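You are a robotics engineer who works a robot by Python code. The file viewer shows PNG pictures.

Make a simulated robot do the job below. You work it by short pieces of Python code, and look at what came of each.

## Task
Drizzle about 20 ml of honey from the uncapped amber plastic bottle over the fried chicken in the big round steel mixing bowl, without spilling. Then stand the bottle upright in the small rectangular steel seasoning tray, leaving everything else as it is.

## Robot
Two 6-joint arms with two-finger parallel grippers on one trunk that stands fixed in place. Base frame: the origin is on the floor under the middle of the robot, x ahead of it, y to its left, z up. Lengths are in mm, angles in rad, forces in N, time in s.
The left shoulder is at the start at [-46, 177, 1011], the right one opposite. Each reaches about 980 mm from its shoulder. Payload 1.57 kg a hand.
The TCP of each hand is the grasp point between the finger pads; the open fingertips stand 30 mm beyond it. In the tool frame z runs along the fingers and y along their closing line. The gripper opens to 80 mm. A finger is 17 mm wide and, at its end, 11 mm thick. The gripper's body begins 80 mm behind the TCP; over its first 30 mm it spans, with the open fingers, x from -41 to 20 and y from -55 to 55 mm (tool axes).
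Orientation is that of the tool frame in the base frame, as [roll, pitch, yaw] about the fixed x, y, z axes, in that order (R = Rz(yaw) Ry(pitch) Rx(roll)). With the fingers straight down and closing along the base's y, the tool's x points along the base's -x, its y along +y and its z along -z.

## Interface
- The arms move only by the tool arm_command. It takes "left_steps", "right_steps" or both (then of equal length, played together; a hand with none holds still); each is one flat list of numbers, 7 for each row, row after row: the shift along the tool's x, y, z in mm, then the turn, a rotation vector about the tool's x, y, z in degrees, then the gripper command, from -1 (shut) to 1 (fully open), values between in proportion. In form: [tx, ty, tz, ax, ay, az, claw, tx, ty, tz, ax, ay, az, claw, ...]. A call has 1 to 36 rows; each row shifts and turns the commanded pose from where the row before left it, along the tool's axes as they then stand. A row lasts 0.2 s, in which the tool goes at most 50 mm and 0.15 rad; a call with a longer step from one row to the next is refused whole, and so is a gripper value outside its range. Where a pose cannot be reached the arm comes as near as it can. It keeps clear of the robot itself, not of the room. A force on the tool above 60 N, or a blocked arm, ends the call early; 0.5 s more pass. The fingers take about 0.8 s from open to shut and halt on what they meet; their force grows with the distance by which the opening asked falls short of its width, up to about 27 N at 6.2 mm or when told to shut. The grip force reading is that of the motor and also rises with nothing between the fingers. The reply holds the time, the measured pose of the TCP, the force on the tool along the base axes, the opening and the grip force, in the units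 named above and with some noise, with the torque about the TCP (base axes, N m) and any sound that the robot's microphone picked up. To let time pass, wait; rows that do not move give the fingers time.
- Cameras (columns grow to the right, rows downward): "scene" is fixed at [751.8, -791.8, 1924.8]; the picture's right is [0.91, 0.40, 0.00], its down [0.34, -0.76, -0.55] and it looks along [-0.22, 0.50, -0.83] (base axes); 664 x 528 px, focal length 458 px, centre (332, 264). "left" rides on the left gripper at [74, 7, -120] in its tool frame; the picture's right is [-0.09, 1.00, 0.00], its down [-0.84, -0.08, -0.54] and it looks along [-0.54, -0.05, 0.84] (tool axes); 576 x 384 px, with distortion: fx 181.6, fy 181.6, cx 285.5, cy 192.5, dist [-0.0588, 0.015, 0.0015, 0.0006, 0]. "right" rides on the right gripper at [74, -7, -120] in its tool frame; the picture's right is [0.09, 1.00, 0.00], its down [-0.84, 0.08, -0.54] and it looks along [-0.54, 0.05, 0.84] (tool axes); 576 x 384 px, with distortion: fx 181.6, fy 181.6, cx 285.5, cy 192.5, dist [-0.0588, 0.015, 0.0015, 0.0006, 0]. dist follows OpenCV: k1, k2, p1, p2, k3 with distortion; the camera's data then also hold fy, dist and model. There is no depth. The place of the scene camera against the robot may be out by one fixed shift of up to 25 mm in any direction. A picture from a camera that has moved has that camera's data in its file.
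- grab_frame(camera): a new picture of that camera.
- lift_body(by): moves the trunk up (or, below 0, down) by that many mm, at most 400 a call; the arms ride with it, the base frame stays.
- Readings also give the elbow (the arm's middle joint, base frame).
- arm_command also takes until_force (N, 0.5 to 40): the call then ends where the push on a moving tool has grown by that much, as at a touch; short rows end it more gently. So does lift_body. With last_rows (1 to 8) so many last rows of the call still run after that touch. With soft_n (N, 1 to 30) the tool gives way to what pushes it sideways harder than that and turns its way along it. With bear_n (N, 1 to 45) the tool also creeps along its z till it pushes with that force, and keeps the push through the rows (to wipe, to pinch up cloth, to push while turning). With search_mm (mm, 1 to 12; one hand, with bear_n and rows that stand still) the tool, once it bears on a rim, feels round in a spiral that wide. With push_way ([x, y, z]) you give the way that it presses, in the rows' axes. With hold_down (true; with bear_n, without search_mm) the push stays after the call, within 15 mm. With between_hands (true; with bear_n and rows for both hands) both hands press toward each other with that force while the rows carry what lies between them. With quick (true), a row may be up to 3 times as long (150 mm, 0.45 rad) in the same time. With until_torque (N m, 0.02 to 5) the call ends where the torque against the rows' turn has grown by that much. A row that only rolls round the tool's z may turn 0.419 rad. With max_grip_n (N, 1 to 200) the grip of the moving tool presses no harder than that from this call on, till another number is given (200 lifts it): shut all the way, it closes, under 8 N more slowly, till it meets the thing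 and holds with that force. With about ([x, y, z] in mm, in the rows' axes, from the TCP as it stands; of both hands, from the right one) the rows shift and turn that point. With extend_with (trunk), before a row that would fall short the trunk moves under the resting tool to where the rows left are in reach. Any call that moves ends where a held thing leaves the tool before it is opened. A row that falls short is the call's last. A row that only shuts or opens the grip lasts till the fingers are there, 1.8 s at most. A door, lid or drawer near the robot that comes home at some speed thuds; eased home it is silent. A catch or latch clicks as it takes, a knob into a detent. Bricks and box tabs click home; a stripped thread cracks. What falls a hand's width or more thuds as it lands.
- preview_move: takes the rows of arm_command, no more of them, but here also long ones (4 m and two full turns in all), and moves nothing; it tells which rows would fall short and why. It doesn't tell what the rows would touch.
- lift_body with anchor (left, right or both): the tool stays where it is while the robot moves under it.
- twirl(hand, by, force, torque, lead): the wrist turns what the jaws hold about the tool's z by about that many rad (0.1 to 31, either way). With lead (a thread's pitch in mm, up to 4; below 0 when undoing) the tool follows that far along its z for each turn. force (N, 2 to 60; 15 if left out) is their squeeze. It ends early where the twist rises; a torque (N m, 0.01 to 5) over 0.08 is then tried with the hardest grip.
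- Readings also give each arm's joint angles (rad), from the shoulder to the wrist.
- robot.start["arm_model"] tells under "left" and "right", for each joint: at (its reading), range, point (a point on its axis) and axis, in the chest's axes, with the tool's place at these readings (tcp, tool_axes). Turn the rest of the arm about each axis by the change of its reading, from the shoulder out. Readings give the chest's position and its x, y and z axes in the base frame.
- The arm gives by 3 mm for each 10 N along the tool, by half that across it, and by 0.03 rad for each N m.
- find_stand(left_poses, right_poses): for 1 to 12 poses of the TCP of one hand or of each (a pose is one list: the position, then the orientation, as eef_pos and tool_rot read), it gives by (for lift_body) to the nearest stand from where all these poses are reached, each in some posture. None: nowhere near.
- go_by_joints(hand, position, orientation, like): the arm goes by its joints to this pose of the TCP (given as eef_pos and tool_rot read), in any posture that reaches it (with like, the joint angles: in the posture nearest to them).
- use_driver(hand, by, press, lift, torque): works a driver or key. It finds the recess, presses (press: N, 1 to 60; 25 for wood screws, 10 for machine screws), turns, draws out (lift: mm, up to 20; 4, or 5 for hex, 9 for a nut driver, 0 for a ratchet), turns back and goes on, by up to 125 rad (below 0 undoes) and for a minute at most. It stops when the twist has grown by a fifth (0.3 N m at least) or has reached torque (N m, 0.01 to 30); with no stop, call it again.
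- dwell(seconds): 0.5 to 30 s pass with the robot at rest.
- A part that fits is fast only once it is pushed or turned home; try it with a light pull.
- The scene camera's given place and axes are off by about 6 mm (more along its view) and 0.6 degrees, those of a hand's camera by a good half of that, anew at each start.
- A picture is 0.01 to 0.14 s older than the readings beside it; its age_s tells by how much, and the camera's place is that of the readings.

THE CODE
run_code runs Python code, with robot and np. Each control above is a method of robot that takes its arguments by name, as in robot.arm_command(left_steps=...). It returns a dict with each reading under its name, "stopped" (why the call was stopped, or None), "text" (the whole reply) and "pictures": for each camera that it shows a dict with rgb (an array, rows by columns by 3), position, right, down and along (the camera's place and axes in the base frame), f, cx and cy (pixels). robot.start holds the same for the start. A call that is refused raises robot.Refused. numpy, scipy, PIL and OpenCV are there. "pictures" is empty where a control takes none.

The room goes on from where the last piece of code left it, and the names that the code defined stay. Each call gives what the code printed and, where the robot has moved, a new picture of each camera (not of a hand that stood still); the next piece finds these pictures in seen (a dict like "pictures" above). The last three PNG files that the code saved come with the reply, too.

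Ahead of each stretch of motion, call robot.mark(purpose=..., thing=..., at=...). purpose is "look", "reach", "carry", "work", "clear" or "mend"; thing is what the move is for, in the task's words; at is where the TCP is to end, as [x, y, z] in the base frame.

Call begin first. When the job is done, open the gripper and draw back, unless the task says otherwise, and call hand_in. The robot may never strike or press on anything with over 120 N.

Request:
begin()

```text
The code runs in /workdir/runs/start0.
time_s: 0.0
left_eef_pos: [413.3, -9.8, 1303.6]
left_tool_rot: [-3.141, 0.0, 3.141]
left_contact_force: [0.1, -0.3, 0.3]
left_ft_torque: [-0.01, 0.01, -0.01]
left_grip_width: 80.1
left_gripper_force: 0.1
left_joint angles: [-0.445, 0.443, 0.0, 0.632, -0.054, 1.457, 0.447]
left_elbow: [121.6, 116.6, 1303.0]
right_eef_pos: [271.1, -314.2, 1364.4]
right_tool_rot: [3.142, 0.001, 3.14]
right_contact_force: [0.9, 0.9, -0.4]
right_ft_torque: [0.02, 0.01, 0.01]
right_grip_width: 80.3
right_gripper_force: 0.0
right_joint angles: [0.511, 0.019, 0.0, 0.572, 0.061, 1.461, -0.515]
right_elbow: [2.7, -180.7, 1350.4]
trunk travel left (down, up): [-291.0, 36.0]
chest position: [-76.3, 0.1, 1014.6]
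chest axes: [[0.9922, 0.0, -0.125], [0.0, 1.0, 0.0], [0.125, 0.0, 0.9922]]
at 0 s; pictures: scene, right, left
```

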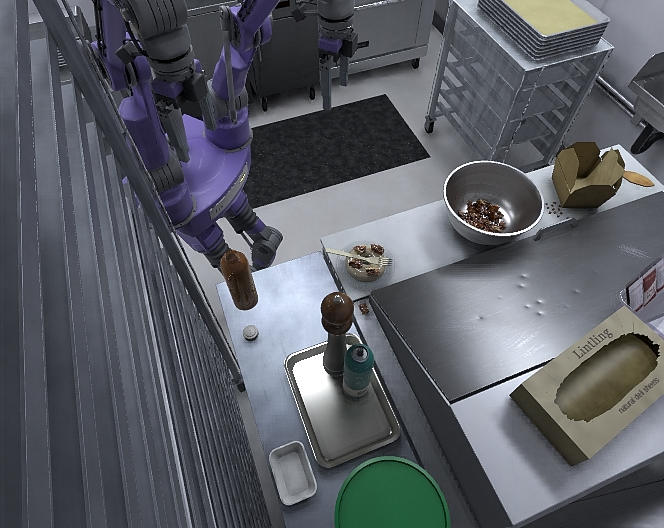

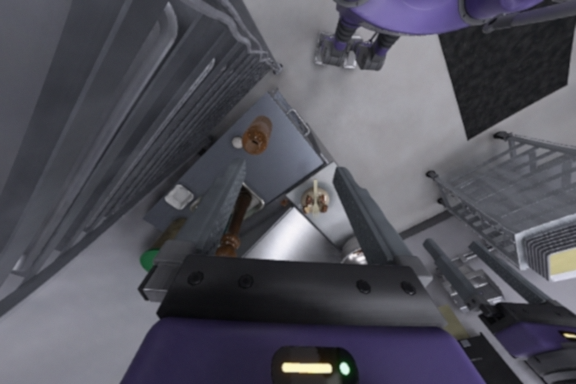

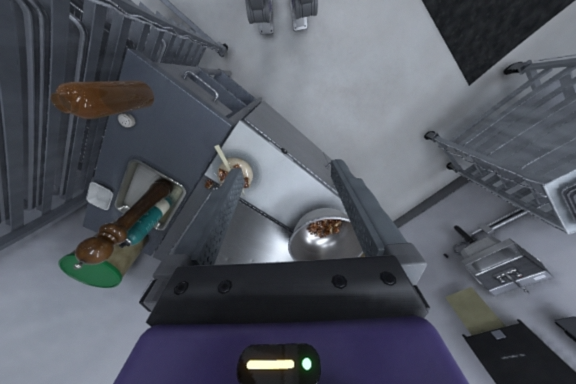

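```python
from PIL import Image
import json
S=robot.start
print(S.keys())
for k,v in S['pictures'].items():
    print(k,{a:b for a,b in v.items() if a!='rgb'})
print(S['arm_model'])
def save(p,name,box=None,s=3):
    im=Image.fromarray(p['rgb'])
    if box: im=im.crop(box)
    im=im.resize((int(im.width*s),int(im.height*s)),Image.LANCZOS)
    im.save(name)
P0=S['pictures']
save(P0['scene'],'a.png',None,2.2)
save(P0['left'],'b.png',None,2.5)
save(P0['right'],'c.png',None,2.5)
```

```text
dict_keys(['stopped', 'text', 'time_s', 'left_eef_pos', 'left_tool_rot', 'left_contact_force', 'left_ft_torque', 'left_grip_width', 'left_gripper_force', 'left_joint angles', 'left_elbow', 'right_eef_pos', 'right_tool_rot', 'right_contact_force', 'right_ft_torque', 'right_grip_width', 'right_gripper_force', 'right_joint angles', 'right_elbow', 'trunk travel left (down, up)', 'chest position', 'chest axes', 'pictures', 'arm_model'])
scene {'position': array([ 751.8, -791.8, 1924.8]), 'right': array([0.9146, 0.4044, 0.    ]), 'down': array([ 0.3372, -0.7627, -0.5518]), 'along': array([-0.2231,  0.5047, -0.834 ]), 'f': 457.5, 'cx': 332.0, 'cy': 264.0, 'age_s': 0.044}
right {'position': array([ 196.6, -319.7, 1486.3]), 'right': array([-9.160e-02,  9.957e-01,  1.000e-04]), 'down': array([0.8362, 0.0769, 0.5431]), 'along': array([ 0.5408,  0.0499, -0.8397]), 'f': 181.6, 'cx': 285.5, 'cy': 192.5, 'fy': 181.6, 'dist': array([-0.0588,  0.015 ,  0.0015,  0.0006,  0.    ]), 'model': 'radial', 'age_s': 0.021}
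left {'position': array([ 340. ,   -3.3, 1424.2]), 'right': array([ 9.230e-02,  9.957e-01, -4.000e-04]), 'down': array([ 0.8371, -0.0774,  0.5414]), 'along': array([ 0.5391, -0.0504, -0.8408]), 'f': 181.6, 'cx': 285.5, 'cy': 192.5, 'fy': 181.6, 'dist': array([-0.0588,  0.015 ,  0.0015,  0.0006,  0.    ]), 'model': 'radial', 'age_s': 0.038}
{'left': {'at': [-0.44471, 0.44262, 0.0, 0.63233, -0.05393, 1.45735, 0.44768], 'range': [[-2.25147, 2.25147], [-0.90757, 1.46608], [0.0, 0.0], [0.48869, 2.9147], [-2.86234, 2.86234], [-2.00713, 2.00713], [-3.00197, 3.00197]], 'point': [[30.0, 176.6, -161.9], [30.0, 176.6, 0.0], [69.8, 157.6, 93.0], [162.7, 113.3, 310.1], [331.7, 32.8, 565.7], [422.0, -10.2, 565.7], [430.1, -10.2, 501.2]], 'axis': [[0.0, 0.0, 1.0], [0.0, 0.0, 0.0], [0.0, 0.0, 0.0], [0.0, 0.0, 0.0], [-0.9028, 0.4302, 0.0], [0.4295, 0.9014, 0.0539], [-0.1253, 0.0003, 0.9921]], 'slides': [False, False, False, False, False, False, False], 'tcp': [449.5, -10.3, 347.4], 'tool_axes': [[-0.9921, 0.0001, -0.1253], [0.0001, 1.0, -0.0003], [0.1253, -0.0003, -0.9921]]}, 'right': {'at': [0.51103, 0.01972, 0.0, 0.57212, 0.06161, 1.46136, -0.51452], 'range': [[-2.25147, 2.25147], [-0.90757, 1.46608], [0.0, 0.0], [0.48869, 2.9147], [-2.86234, 2.86234], [-2.00713, 2.00713], [-3.00197, 3.00197]], 'point': [[30.0, -176.6, -161.9], [30.0, -176.6, 0.0], [31.8, -177.5, 102.9], [35.9, -179.9, 343.1], [185.5, -263.8, 609.5], [272.7, -312.7, 609.5], [280.9, -312.7, 545.0]], 'axis': [[0.0, 0.0, -1.0], [0.0, 0.0, 0.0], [0.0, 0.0, 0.0], [0.0, 0.0, 0.0], [0.8722, -0.4891, 0.0], [0.4882, 0.8706, 0.0616], [0.1252, -0.0001, -0.9921]], 'slides': [False, False, False, False, False, False, False], 'tcp': [300.3, -312.7, 391.2], 'tool_axes': [[-0.9921, 0.0, -0.1252], [0.0, 1.0, -0.0001], [0.1252, -0.0001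, -0.9921]]}}
at 0 s; pictures: a.png, b.png, c.png
```

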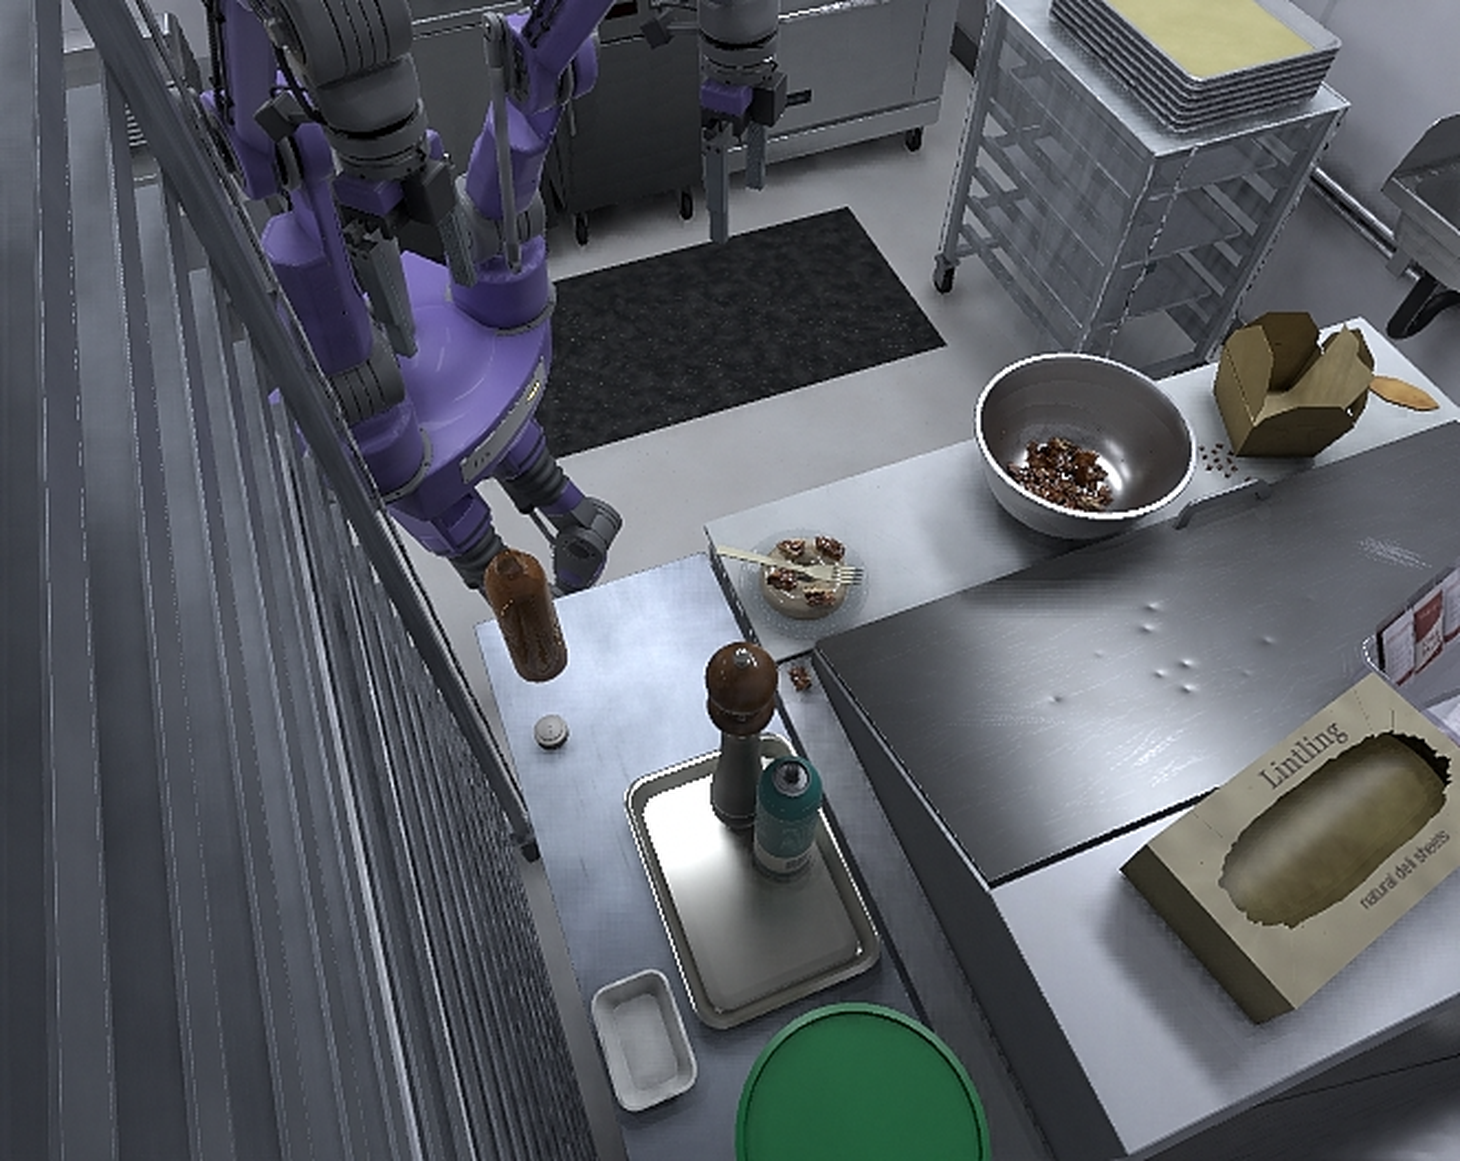

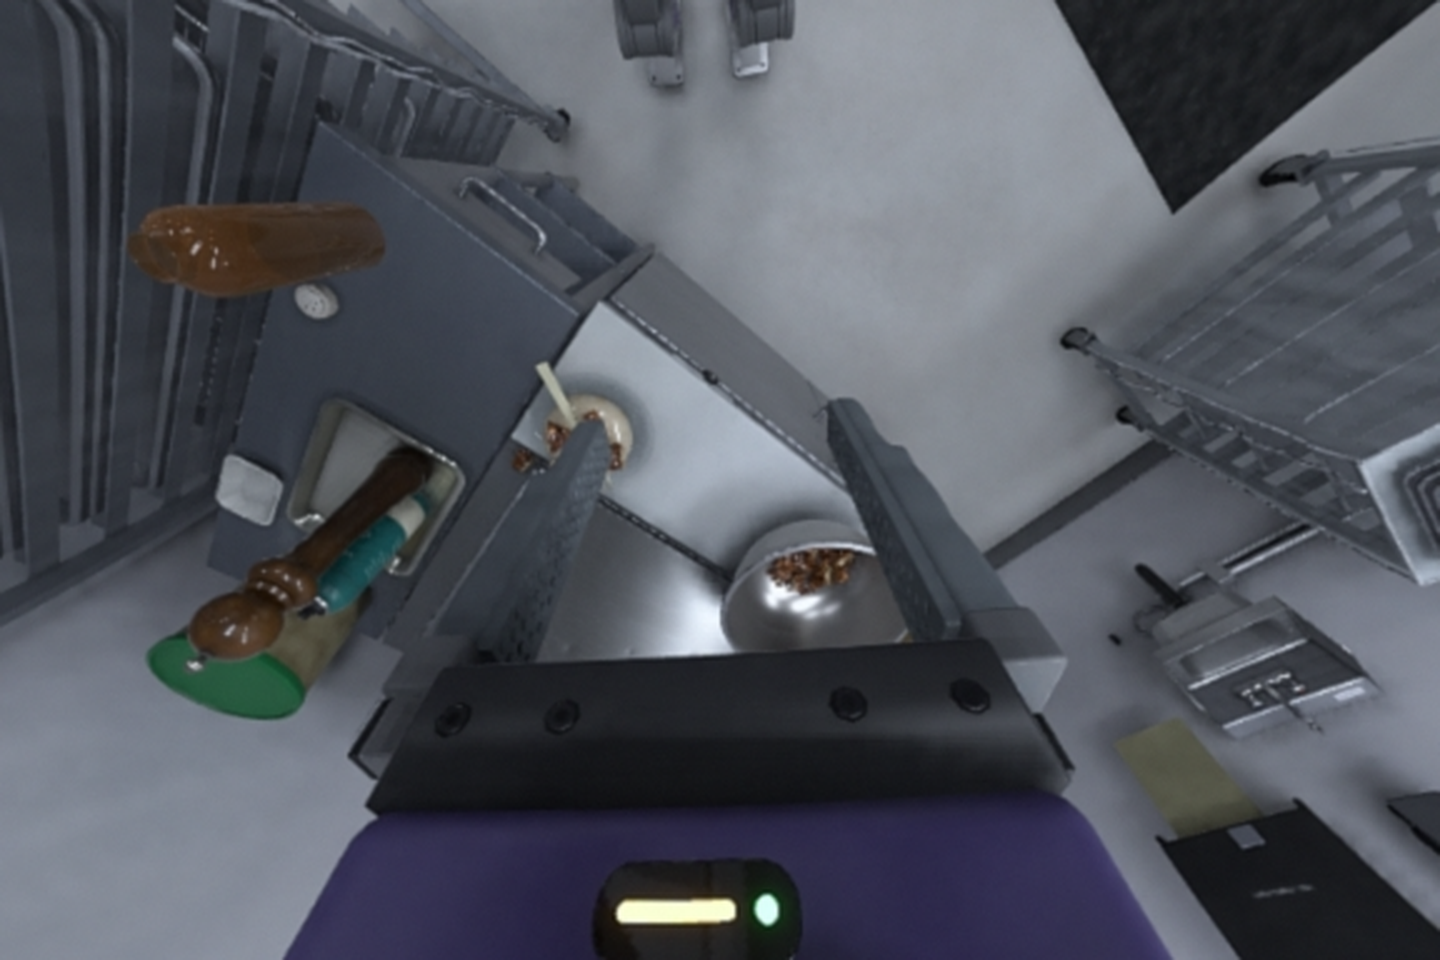

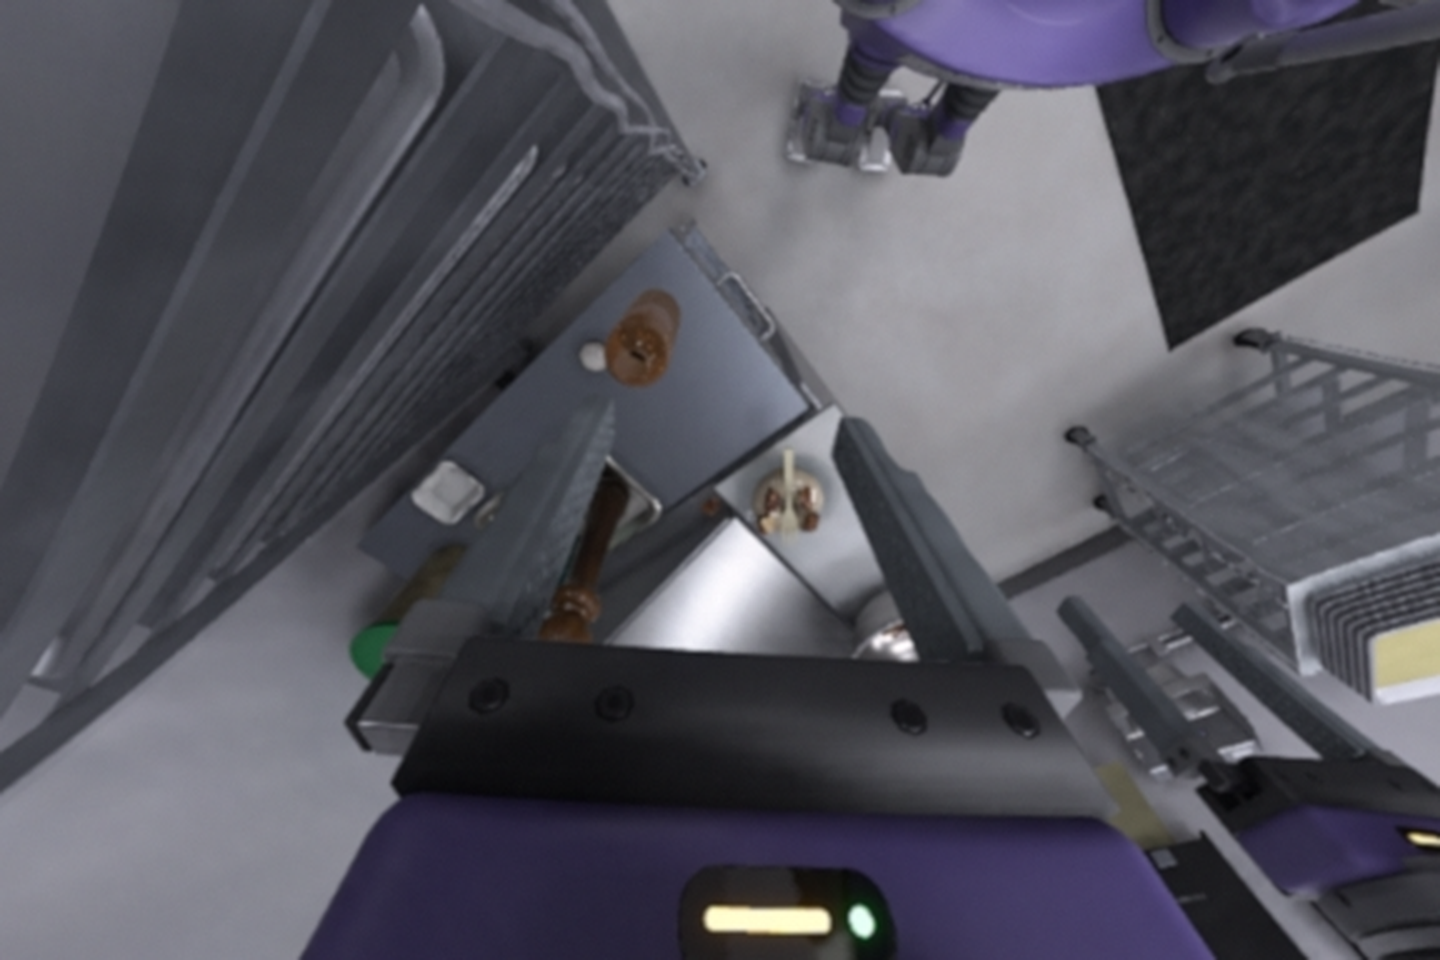

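```python
import cv2
from scipy.spatial.transform import Rotation as Rot
from PIL import ImageDraw
np.set_printoptions(precision=2,suppress=True,linewidth=150)
def camR(p): return np.array([p['right'],p['down'],p['along']])
def Kd(p):
    return np.array([[p['f'],0,p['cx']],[0,p.get('fy',p['f']),p['cy']],[0,0,1.]]), np.array(p.get('dist',np.zeros(5)),float)
def ray(p,uv):
    K,d=Kd(p)
    x=cv2.undistortPointsIter(np.array([[uv]],float),K,d,None,None,(3,100,1e-9))[0,0]
    v=camR(p).T@np.array([x[0],x[1],1.]); return np.array(p['position'],float),v/np.linalg.norm(v)
def proj(p,X):
    K,d=Kd(p); X=np.atleast_2d(np.array(X,float))
    Xc=(X-p['position'])@camR(p).T
    return cv2.projectPoints(Xc,np.zeros(3),np.zeros(3),K,d)[0][:,0]
def onz(p,uv,z):
    o,v=ray(p,uv); return o+v*(z-o[2])/v[2]
def tri(*obs):
    A=np.zeros((3,3));b=np.zeros(3);rs=[]
    for p,uv in obs:
        o,v=ray(p,uv);M=np.eye(3)-np.outer(v,v);A+=M;b+=M@o;rs.append((o,M))
    X=np.linalg.solve(A,b)
    return X,[round(np.linalg.norm(M@(X-o)),1) for o,M in rs]
def zoom(p,box,s=8,step=10,pts=None,gain=1):
    im=Image.fromarray(np.clip(p['rgb'].astype(float)*gain,0,255).astype(np.uint8)).crop(box); im=im.resize((im.width*s,im.height*s),Image.BICUBIC)
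    d=ImageDraw.Draw(im)
    for u in range(-(-box[0]//step)*step,box[2],step):
        x=(u-box[0]+.5)*s; d.line([x,0,x,8],fill='yellow'); d.text((x+2,8),str(u),fill='yellow')
    for v in range(-(-box[1]//step)*step,box[3],step):
        y=(v-box[1]+.5)*s; d.line([0,y,8,y],fill='yellow'); d.text((10,y-5),str(v),fill='yellow')
    if pts is not None:
        for u,v in pts:
            x=(u-box[0]+.5)*s;y=(v-box[1]+.5)*s; d.ellipse([x-1.5,y-1.5,x+1.5,y+1.5],fill='red')
    return im
zoom(P0['scene'],(200,230,320,360),8).save('a.png')
zoom(P0['left'],(40,40,200,150),8,gain=1.5).save('b.png')
zoom(P0['right'],(210,80,340,200),8,gain=1.3).save('c.png')
```

```text
at 0 s; pictures: a.png, b.png, c.png
```

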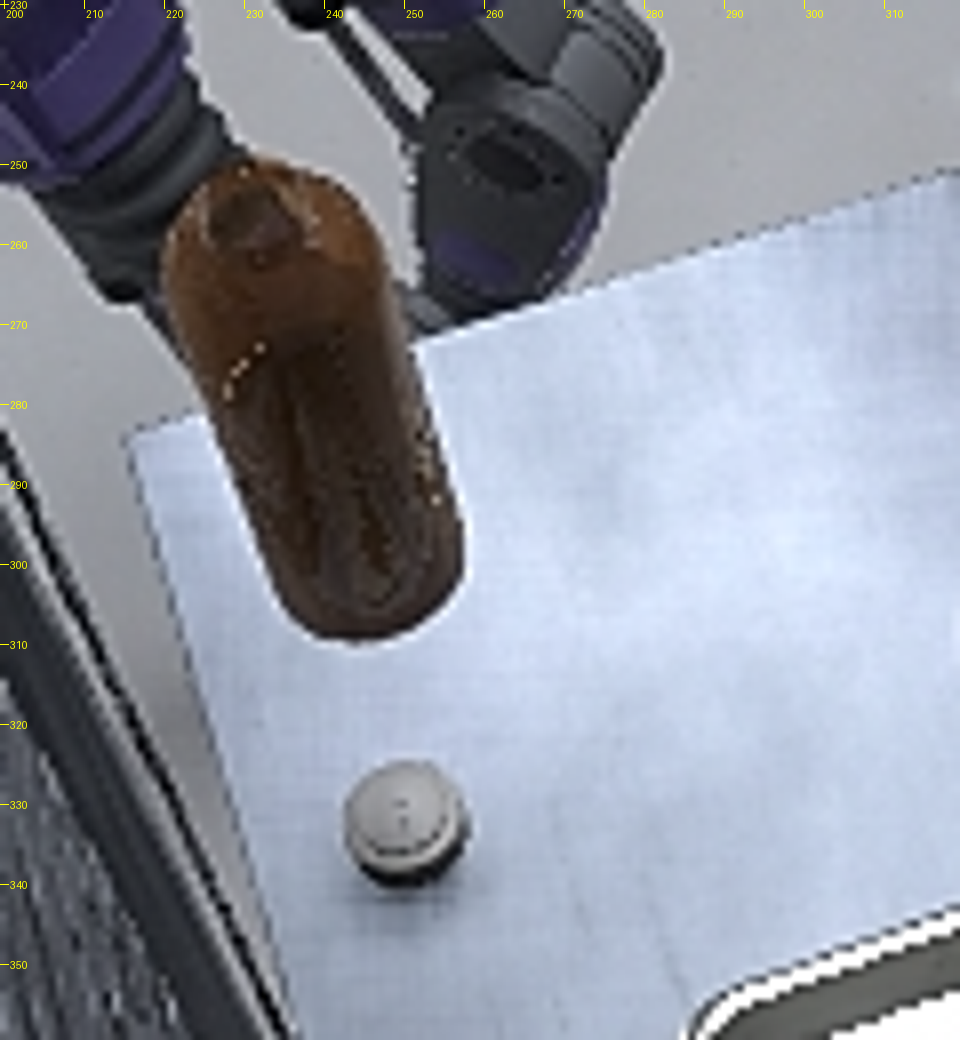

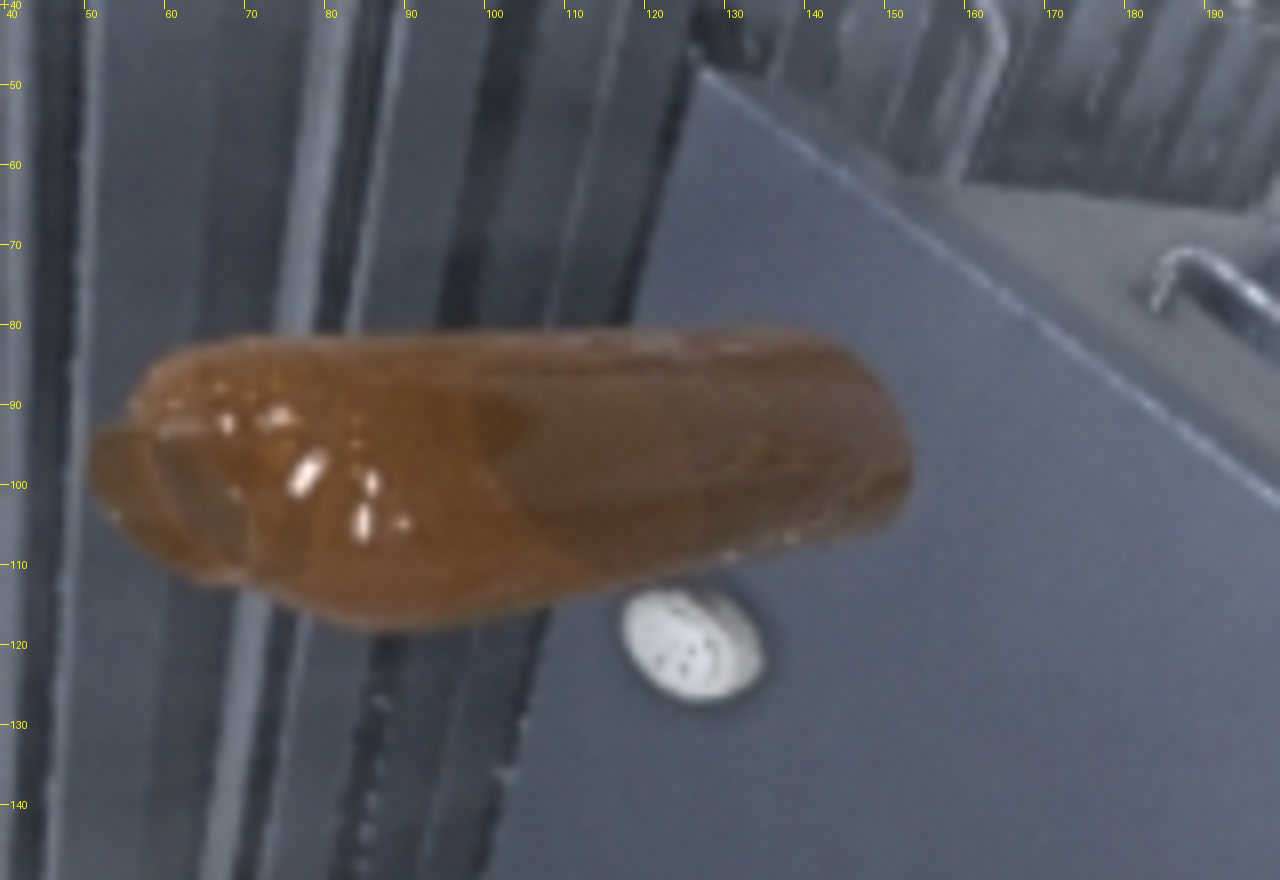

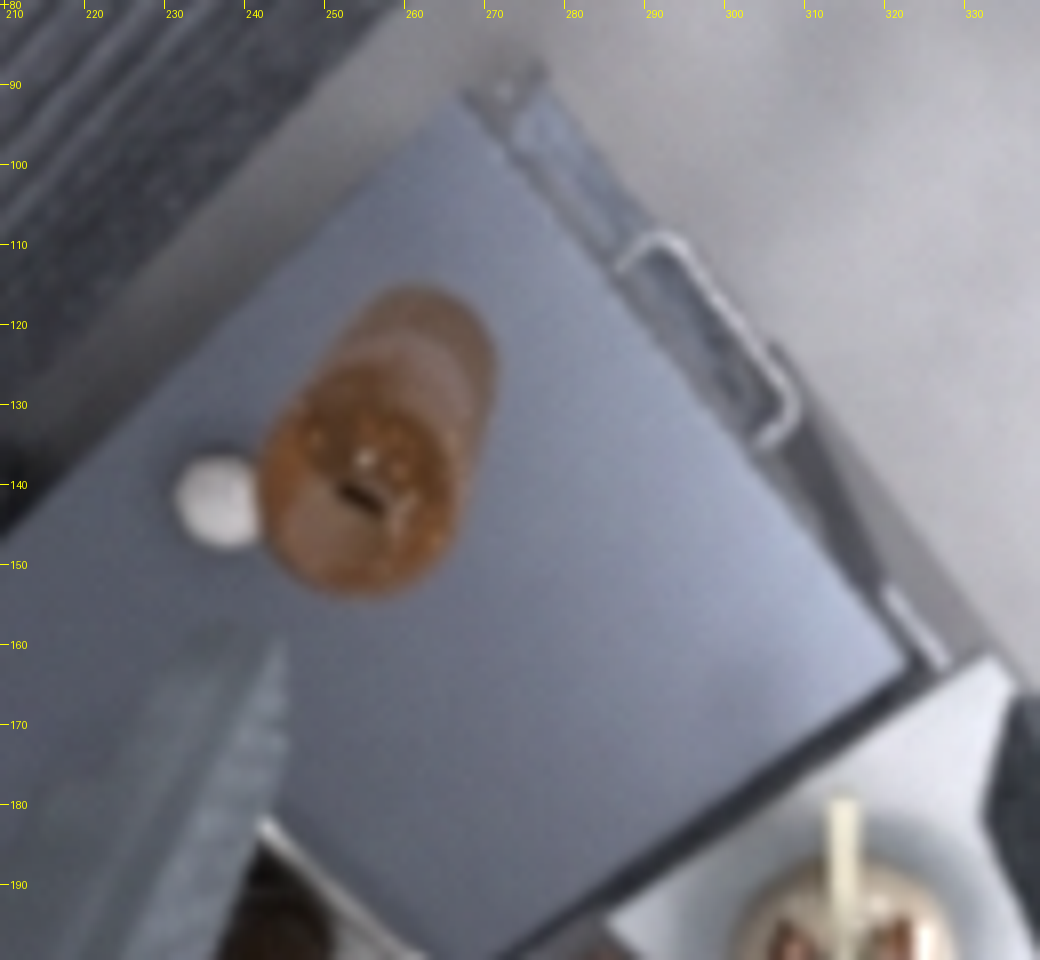

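```python
sc,L,R=P0['scene'],P0['left'],P0['right']
F={'corner1':[(215,283.7),(126.8,47.5),(266.6,91)],
'cap':[(249.5,331.2),(124.5,120.5),(237,142.3)],
'corner2':[(320.5,250.7),(232.3,125),(323,162.3)],
'bcorner':[(320.8,238.5),(240.5,120.5),(333.5,161.5)],
'forkend':[(326.5,249.5),(217,145.5),(315,179.3)],
'mouth':[(231.3,256.5),(61.5,102.5),(252,145)],
'tray':[(292.5,472.5),(99.5,196),(179,197)],
'crumb':[(364,308),(209,184),(284,202.5)],
}
for k,(a,b,c) in F.items():
    print(k,tri((sc,a),(L,b),(R,c)),tri((L,b),(R,c)))
zoom(sc,(430,140,570,260),8).save('a.png')
zoom(L,(270,190,380,270),8,gain=1.3).save('b.png')
zoom(sc,(250,420,350,520),8,gain=1.1).save('c.png')
```

```text
corner1 (array([ 234.72, -363.06,  916.76]), [np.float64(4.4), np.float64(5.3), np.float64(6.4)]) (array([ 234.62, -371.07,  898.15]), [np.float64(0.6), np.float64(0.6)])
cap (array([ 385.05, -447.83,  928.8 ]), [np.float64(4.0), np.float64(5.2), np.float64(7.1)]) (array([ 389.82, -459.5 ,  909.4 ]), [np.float64(0.1), np.float64(0.1)])
corner2 (array([ 435.13, -160.77,  912.95]), [np.float64(7.0), np.float64(2.3), np.float64(8.8)]) (array([ 439.65, -164.5 ,  893.62]), [np.float64(0.3), np.float64(0.3)])
bcorner (array([ 423.3 , -131.43,  926.69]), [np.float64(6.2), np.float64(1.6), np.float64(7.5)]) (array([ 426.6 , -133.93,  911.02]), [np.float64(0.2), np.float64(0.2)])
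forkend (array([ 468.24, -192.12,  978.32]), [np.float64(6.6), np.float64(2.4), np.float64(8.4)]) (array([ 473.73, -196.61,  961.91]), [np.float64(0.2), np.float64(0.2)])
mouth (array([ 328.92, -373.91, 1110.39]), [np.float64(4.3), np.float64(4.4), np.float64(6.2)]) (array([ 330.94, -381.43, 1099.72]), [np.float64(1.6), np.float64(1.6)])
tray (array([ 613.98, -682.43,  926.43]), [np.float64(3.3), np.float64(2.7), np.float64(5.2)]) (array([ 620.58, -694.72,  915.27]), [np.float64(1.6), np.float64(1.6)])
crumb (array([ 607.65, -279.47,  922.32]), [np.float64(6.4), np.float64(3.0), np.float64(8.3)]) (array([ 617.21, -286.44,  904.57]), [np.float64(1.3), np.float64(1.3)])
at 0 s; pictures: a.png, b.png, c.png
```

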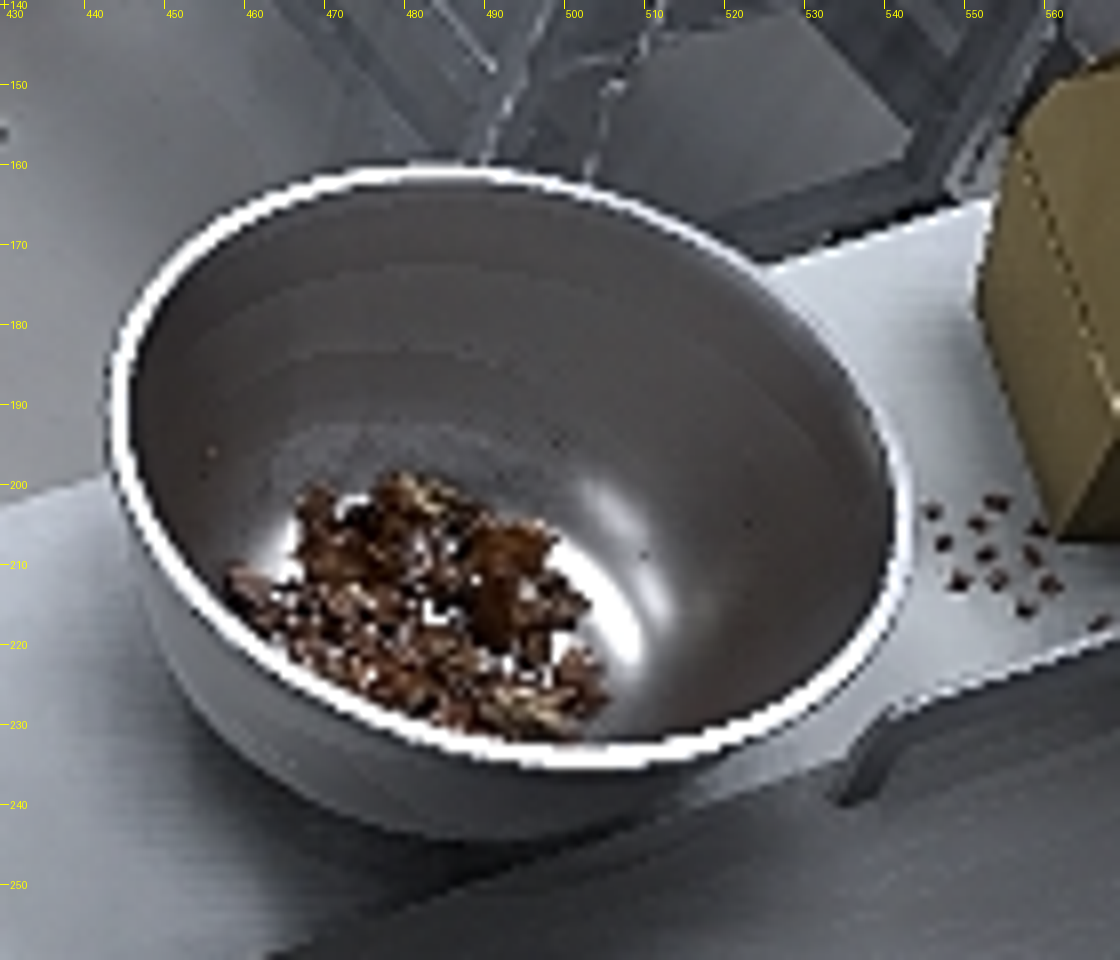

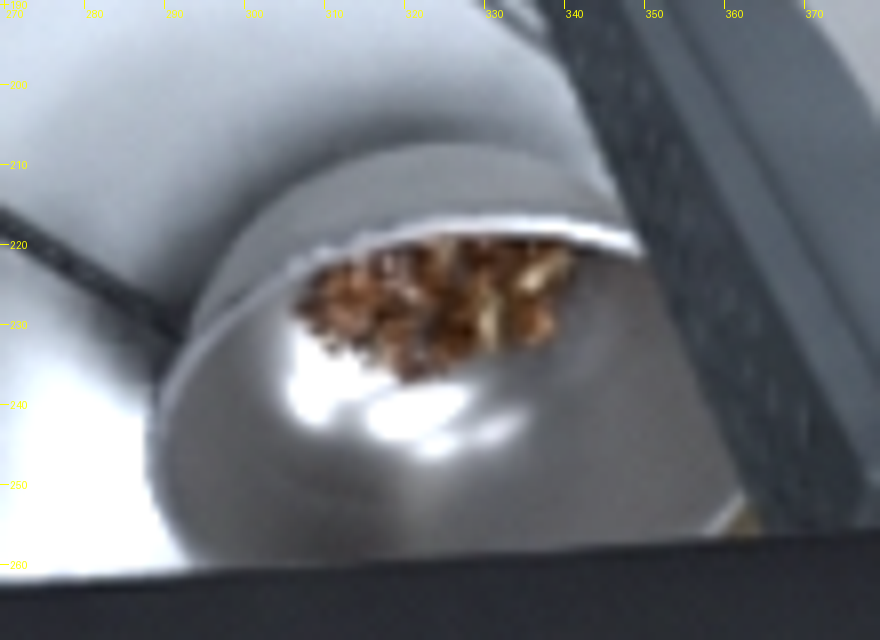

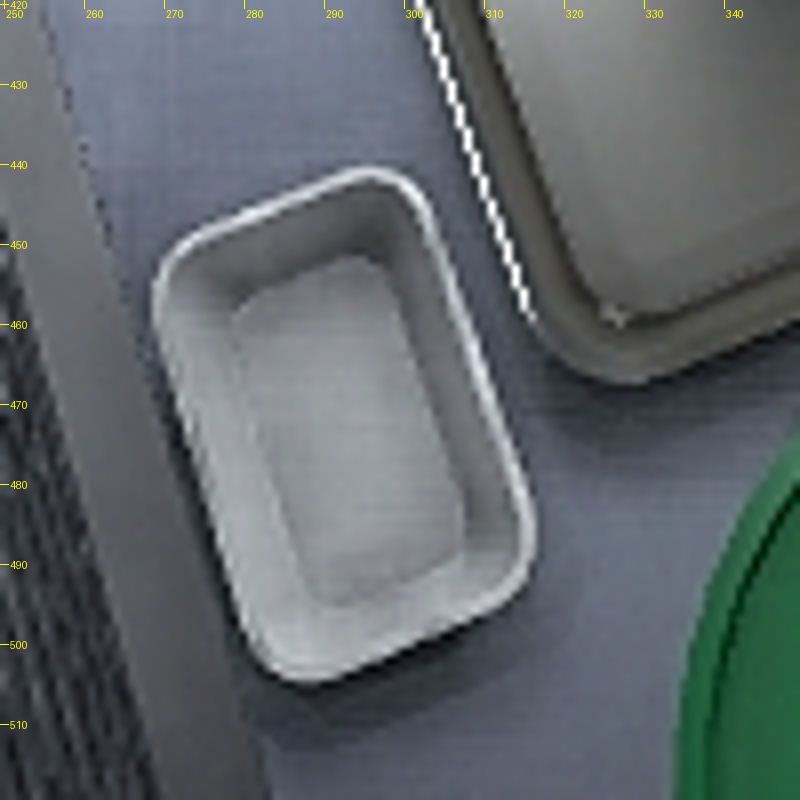

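```python
from scipy.optimize import least_squares
def adj(p,dt,dr):
    q=dict(p); Rm=Rot.from_rotvec(dr).as_matrix()
    q['position']=np.array(p['position'])+dt
    for k in('right','down','along'): q[k]=Rm@np.array(p[k])
    return q
zoom(L,(50,140,260,300),6,gain=1.3).save('a.png')
zoom(sc,(270,270,420,420),7,gain=1.3).save('b.png')
zoom(R,(130,160,350,280),6,gain=1.3).save('c.png')
```

```text
at 0 s; pictures: a.png, b.png, c.png
```

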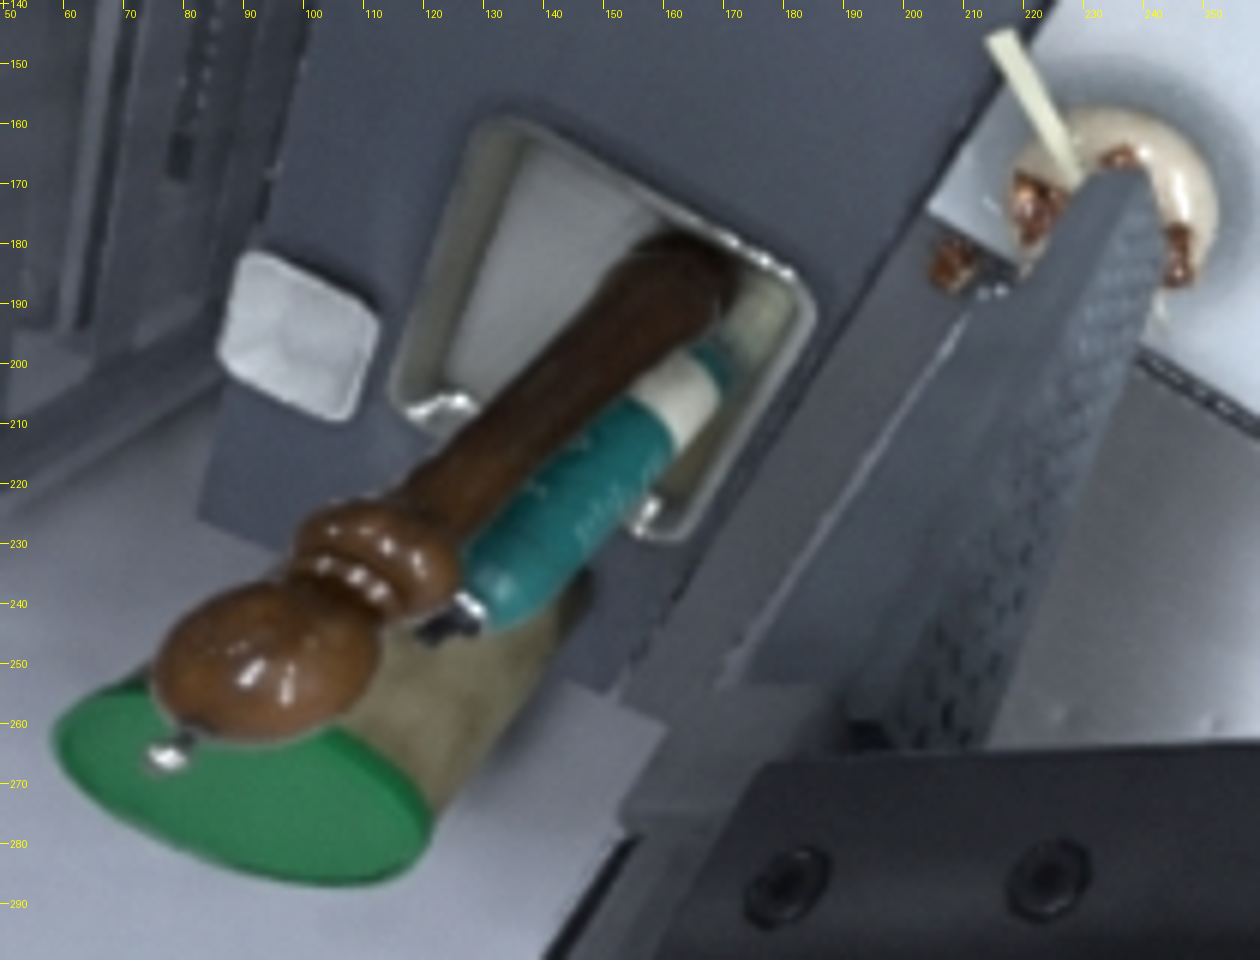

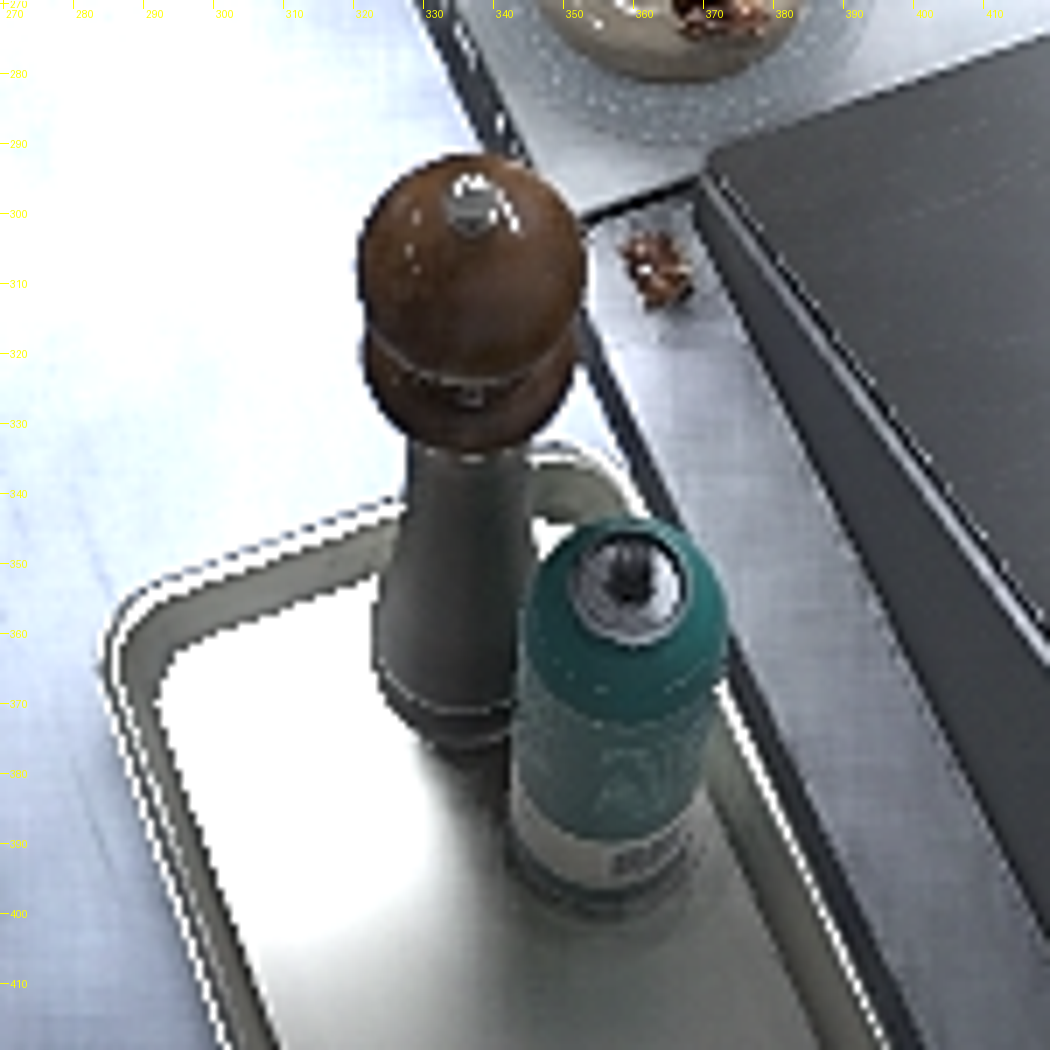

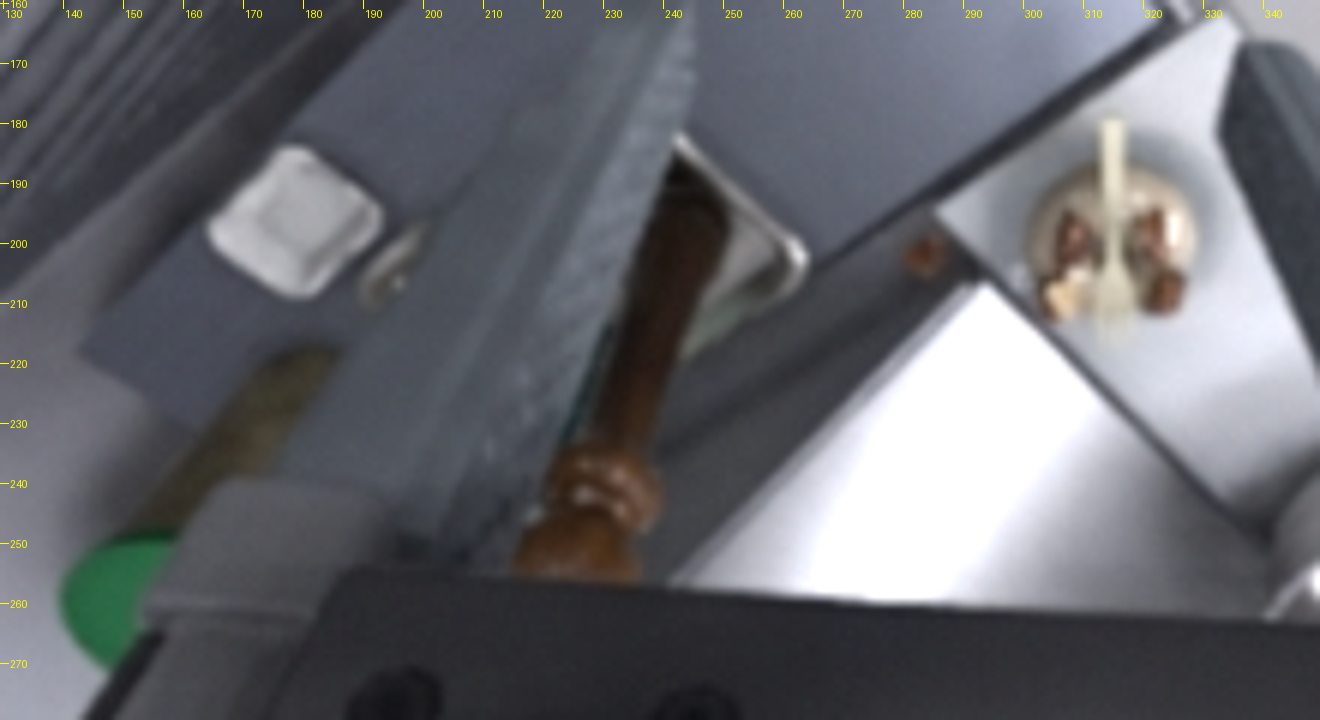

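```python
def pose(r,h): return np.array(r[h+'_eef_pos'],float),Rot.from_euler('xyz',r[h+'_tool_rot']).as_matrix()
pts=[]
for h in('left','right'):
    p,Rm=pose(S,h)
    for sy in(-1,1):
        for x in(-8.5,8.5):
            for y in (40,51):
                pts.append(p+Rm@np.array([x,sy*y,30]))
uv=proj(sc,pts);print(uv)
zoom(sc,(300,40,440,170),8,pts=uv,gain=1.4).save('a.png')
zoom(sc,(140,70,250,180),8,pts=uv,gain=1.4).save('b.png')
im=Image.new('RGB',(1400,800)); im.paste(zoom(L,(440,50,520,110),8),(0,0)); im.paste(zoom(R,(440,100,520,160),8),(700,0)); im.paste(zoom(R,(540,70,576,100),8),(700,500)); im.save('c.png')
```

```text
[[331.18 117.28]
 [329.1  120.35]
 [324.03 115.2 ]
 [321.93 118.24]
 [345.58  95.99]
 [347.47  93.19]
 [338.66  94.07]
 [340.58  91.29]
 [189.51 170.55]
 [186.02 174.63]
 [181.53 167.79]
 [178.   171.83]
 [213.5  142.47]
 [216.62 138.82]
 [205.79 139.97]
 [208.94 136.34]]
at 0 s; pictures: a.png, b.png, c.png
```

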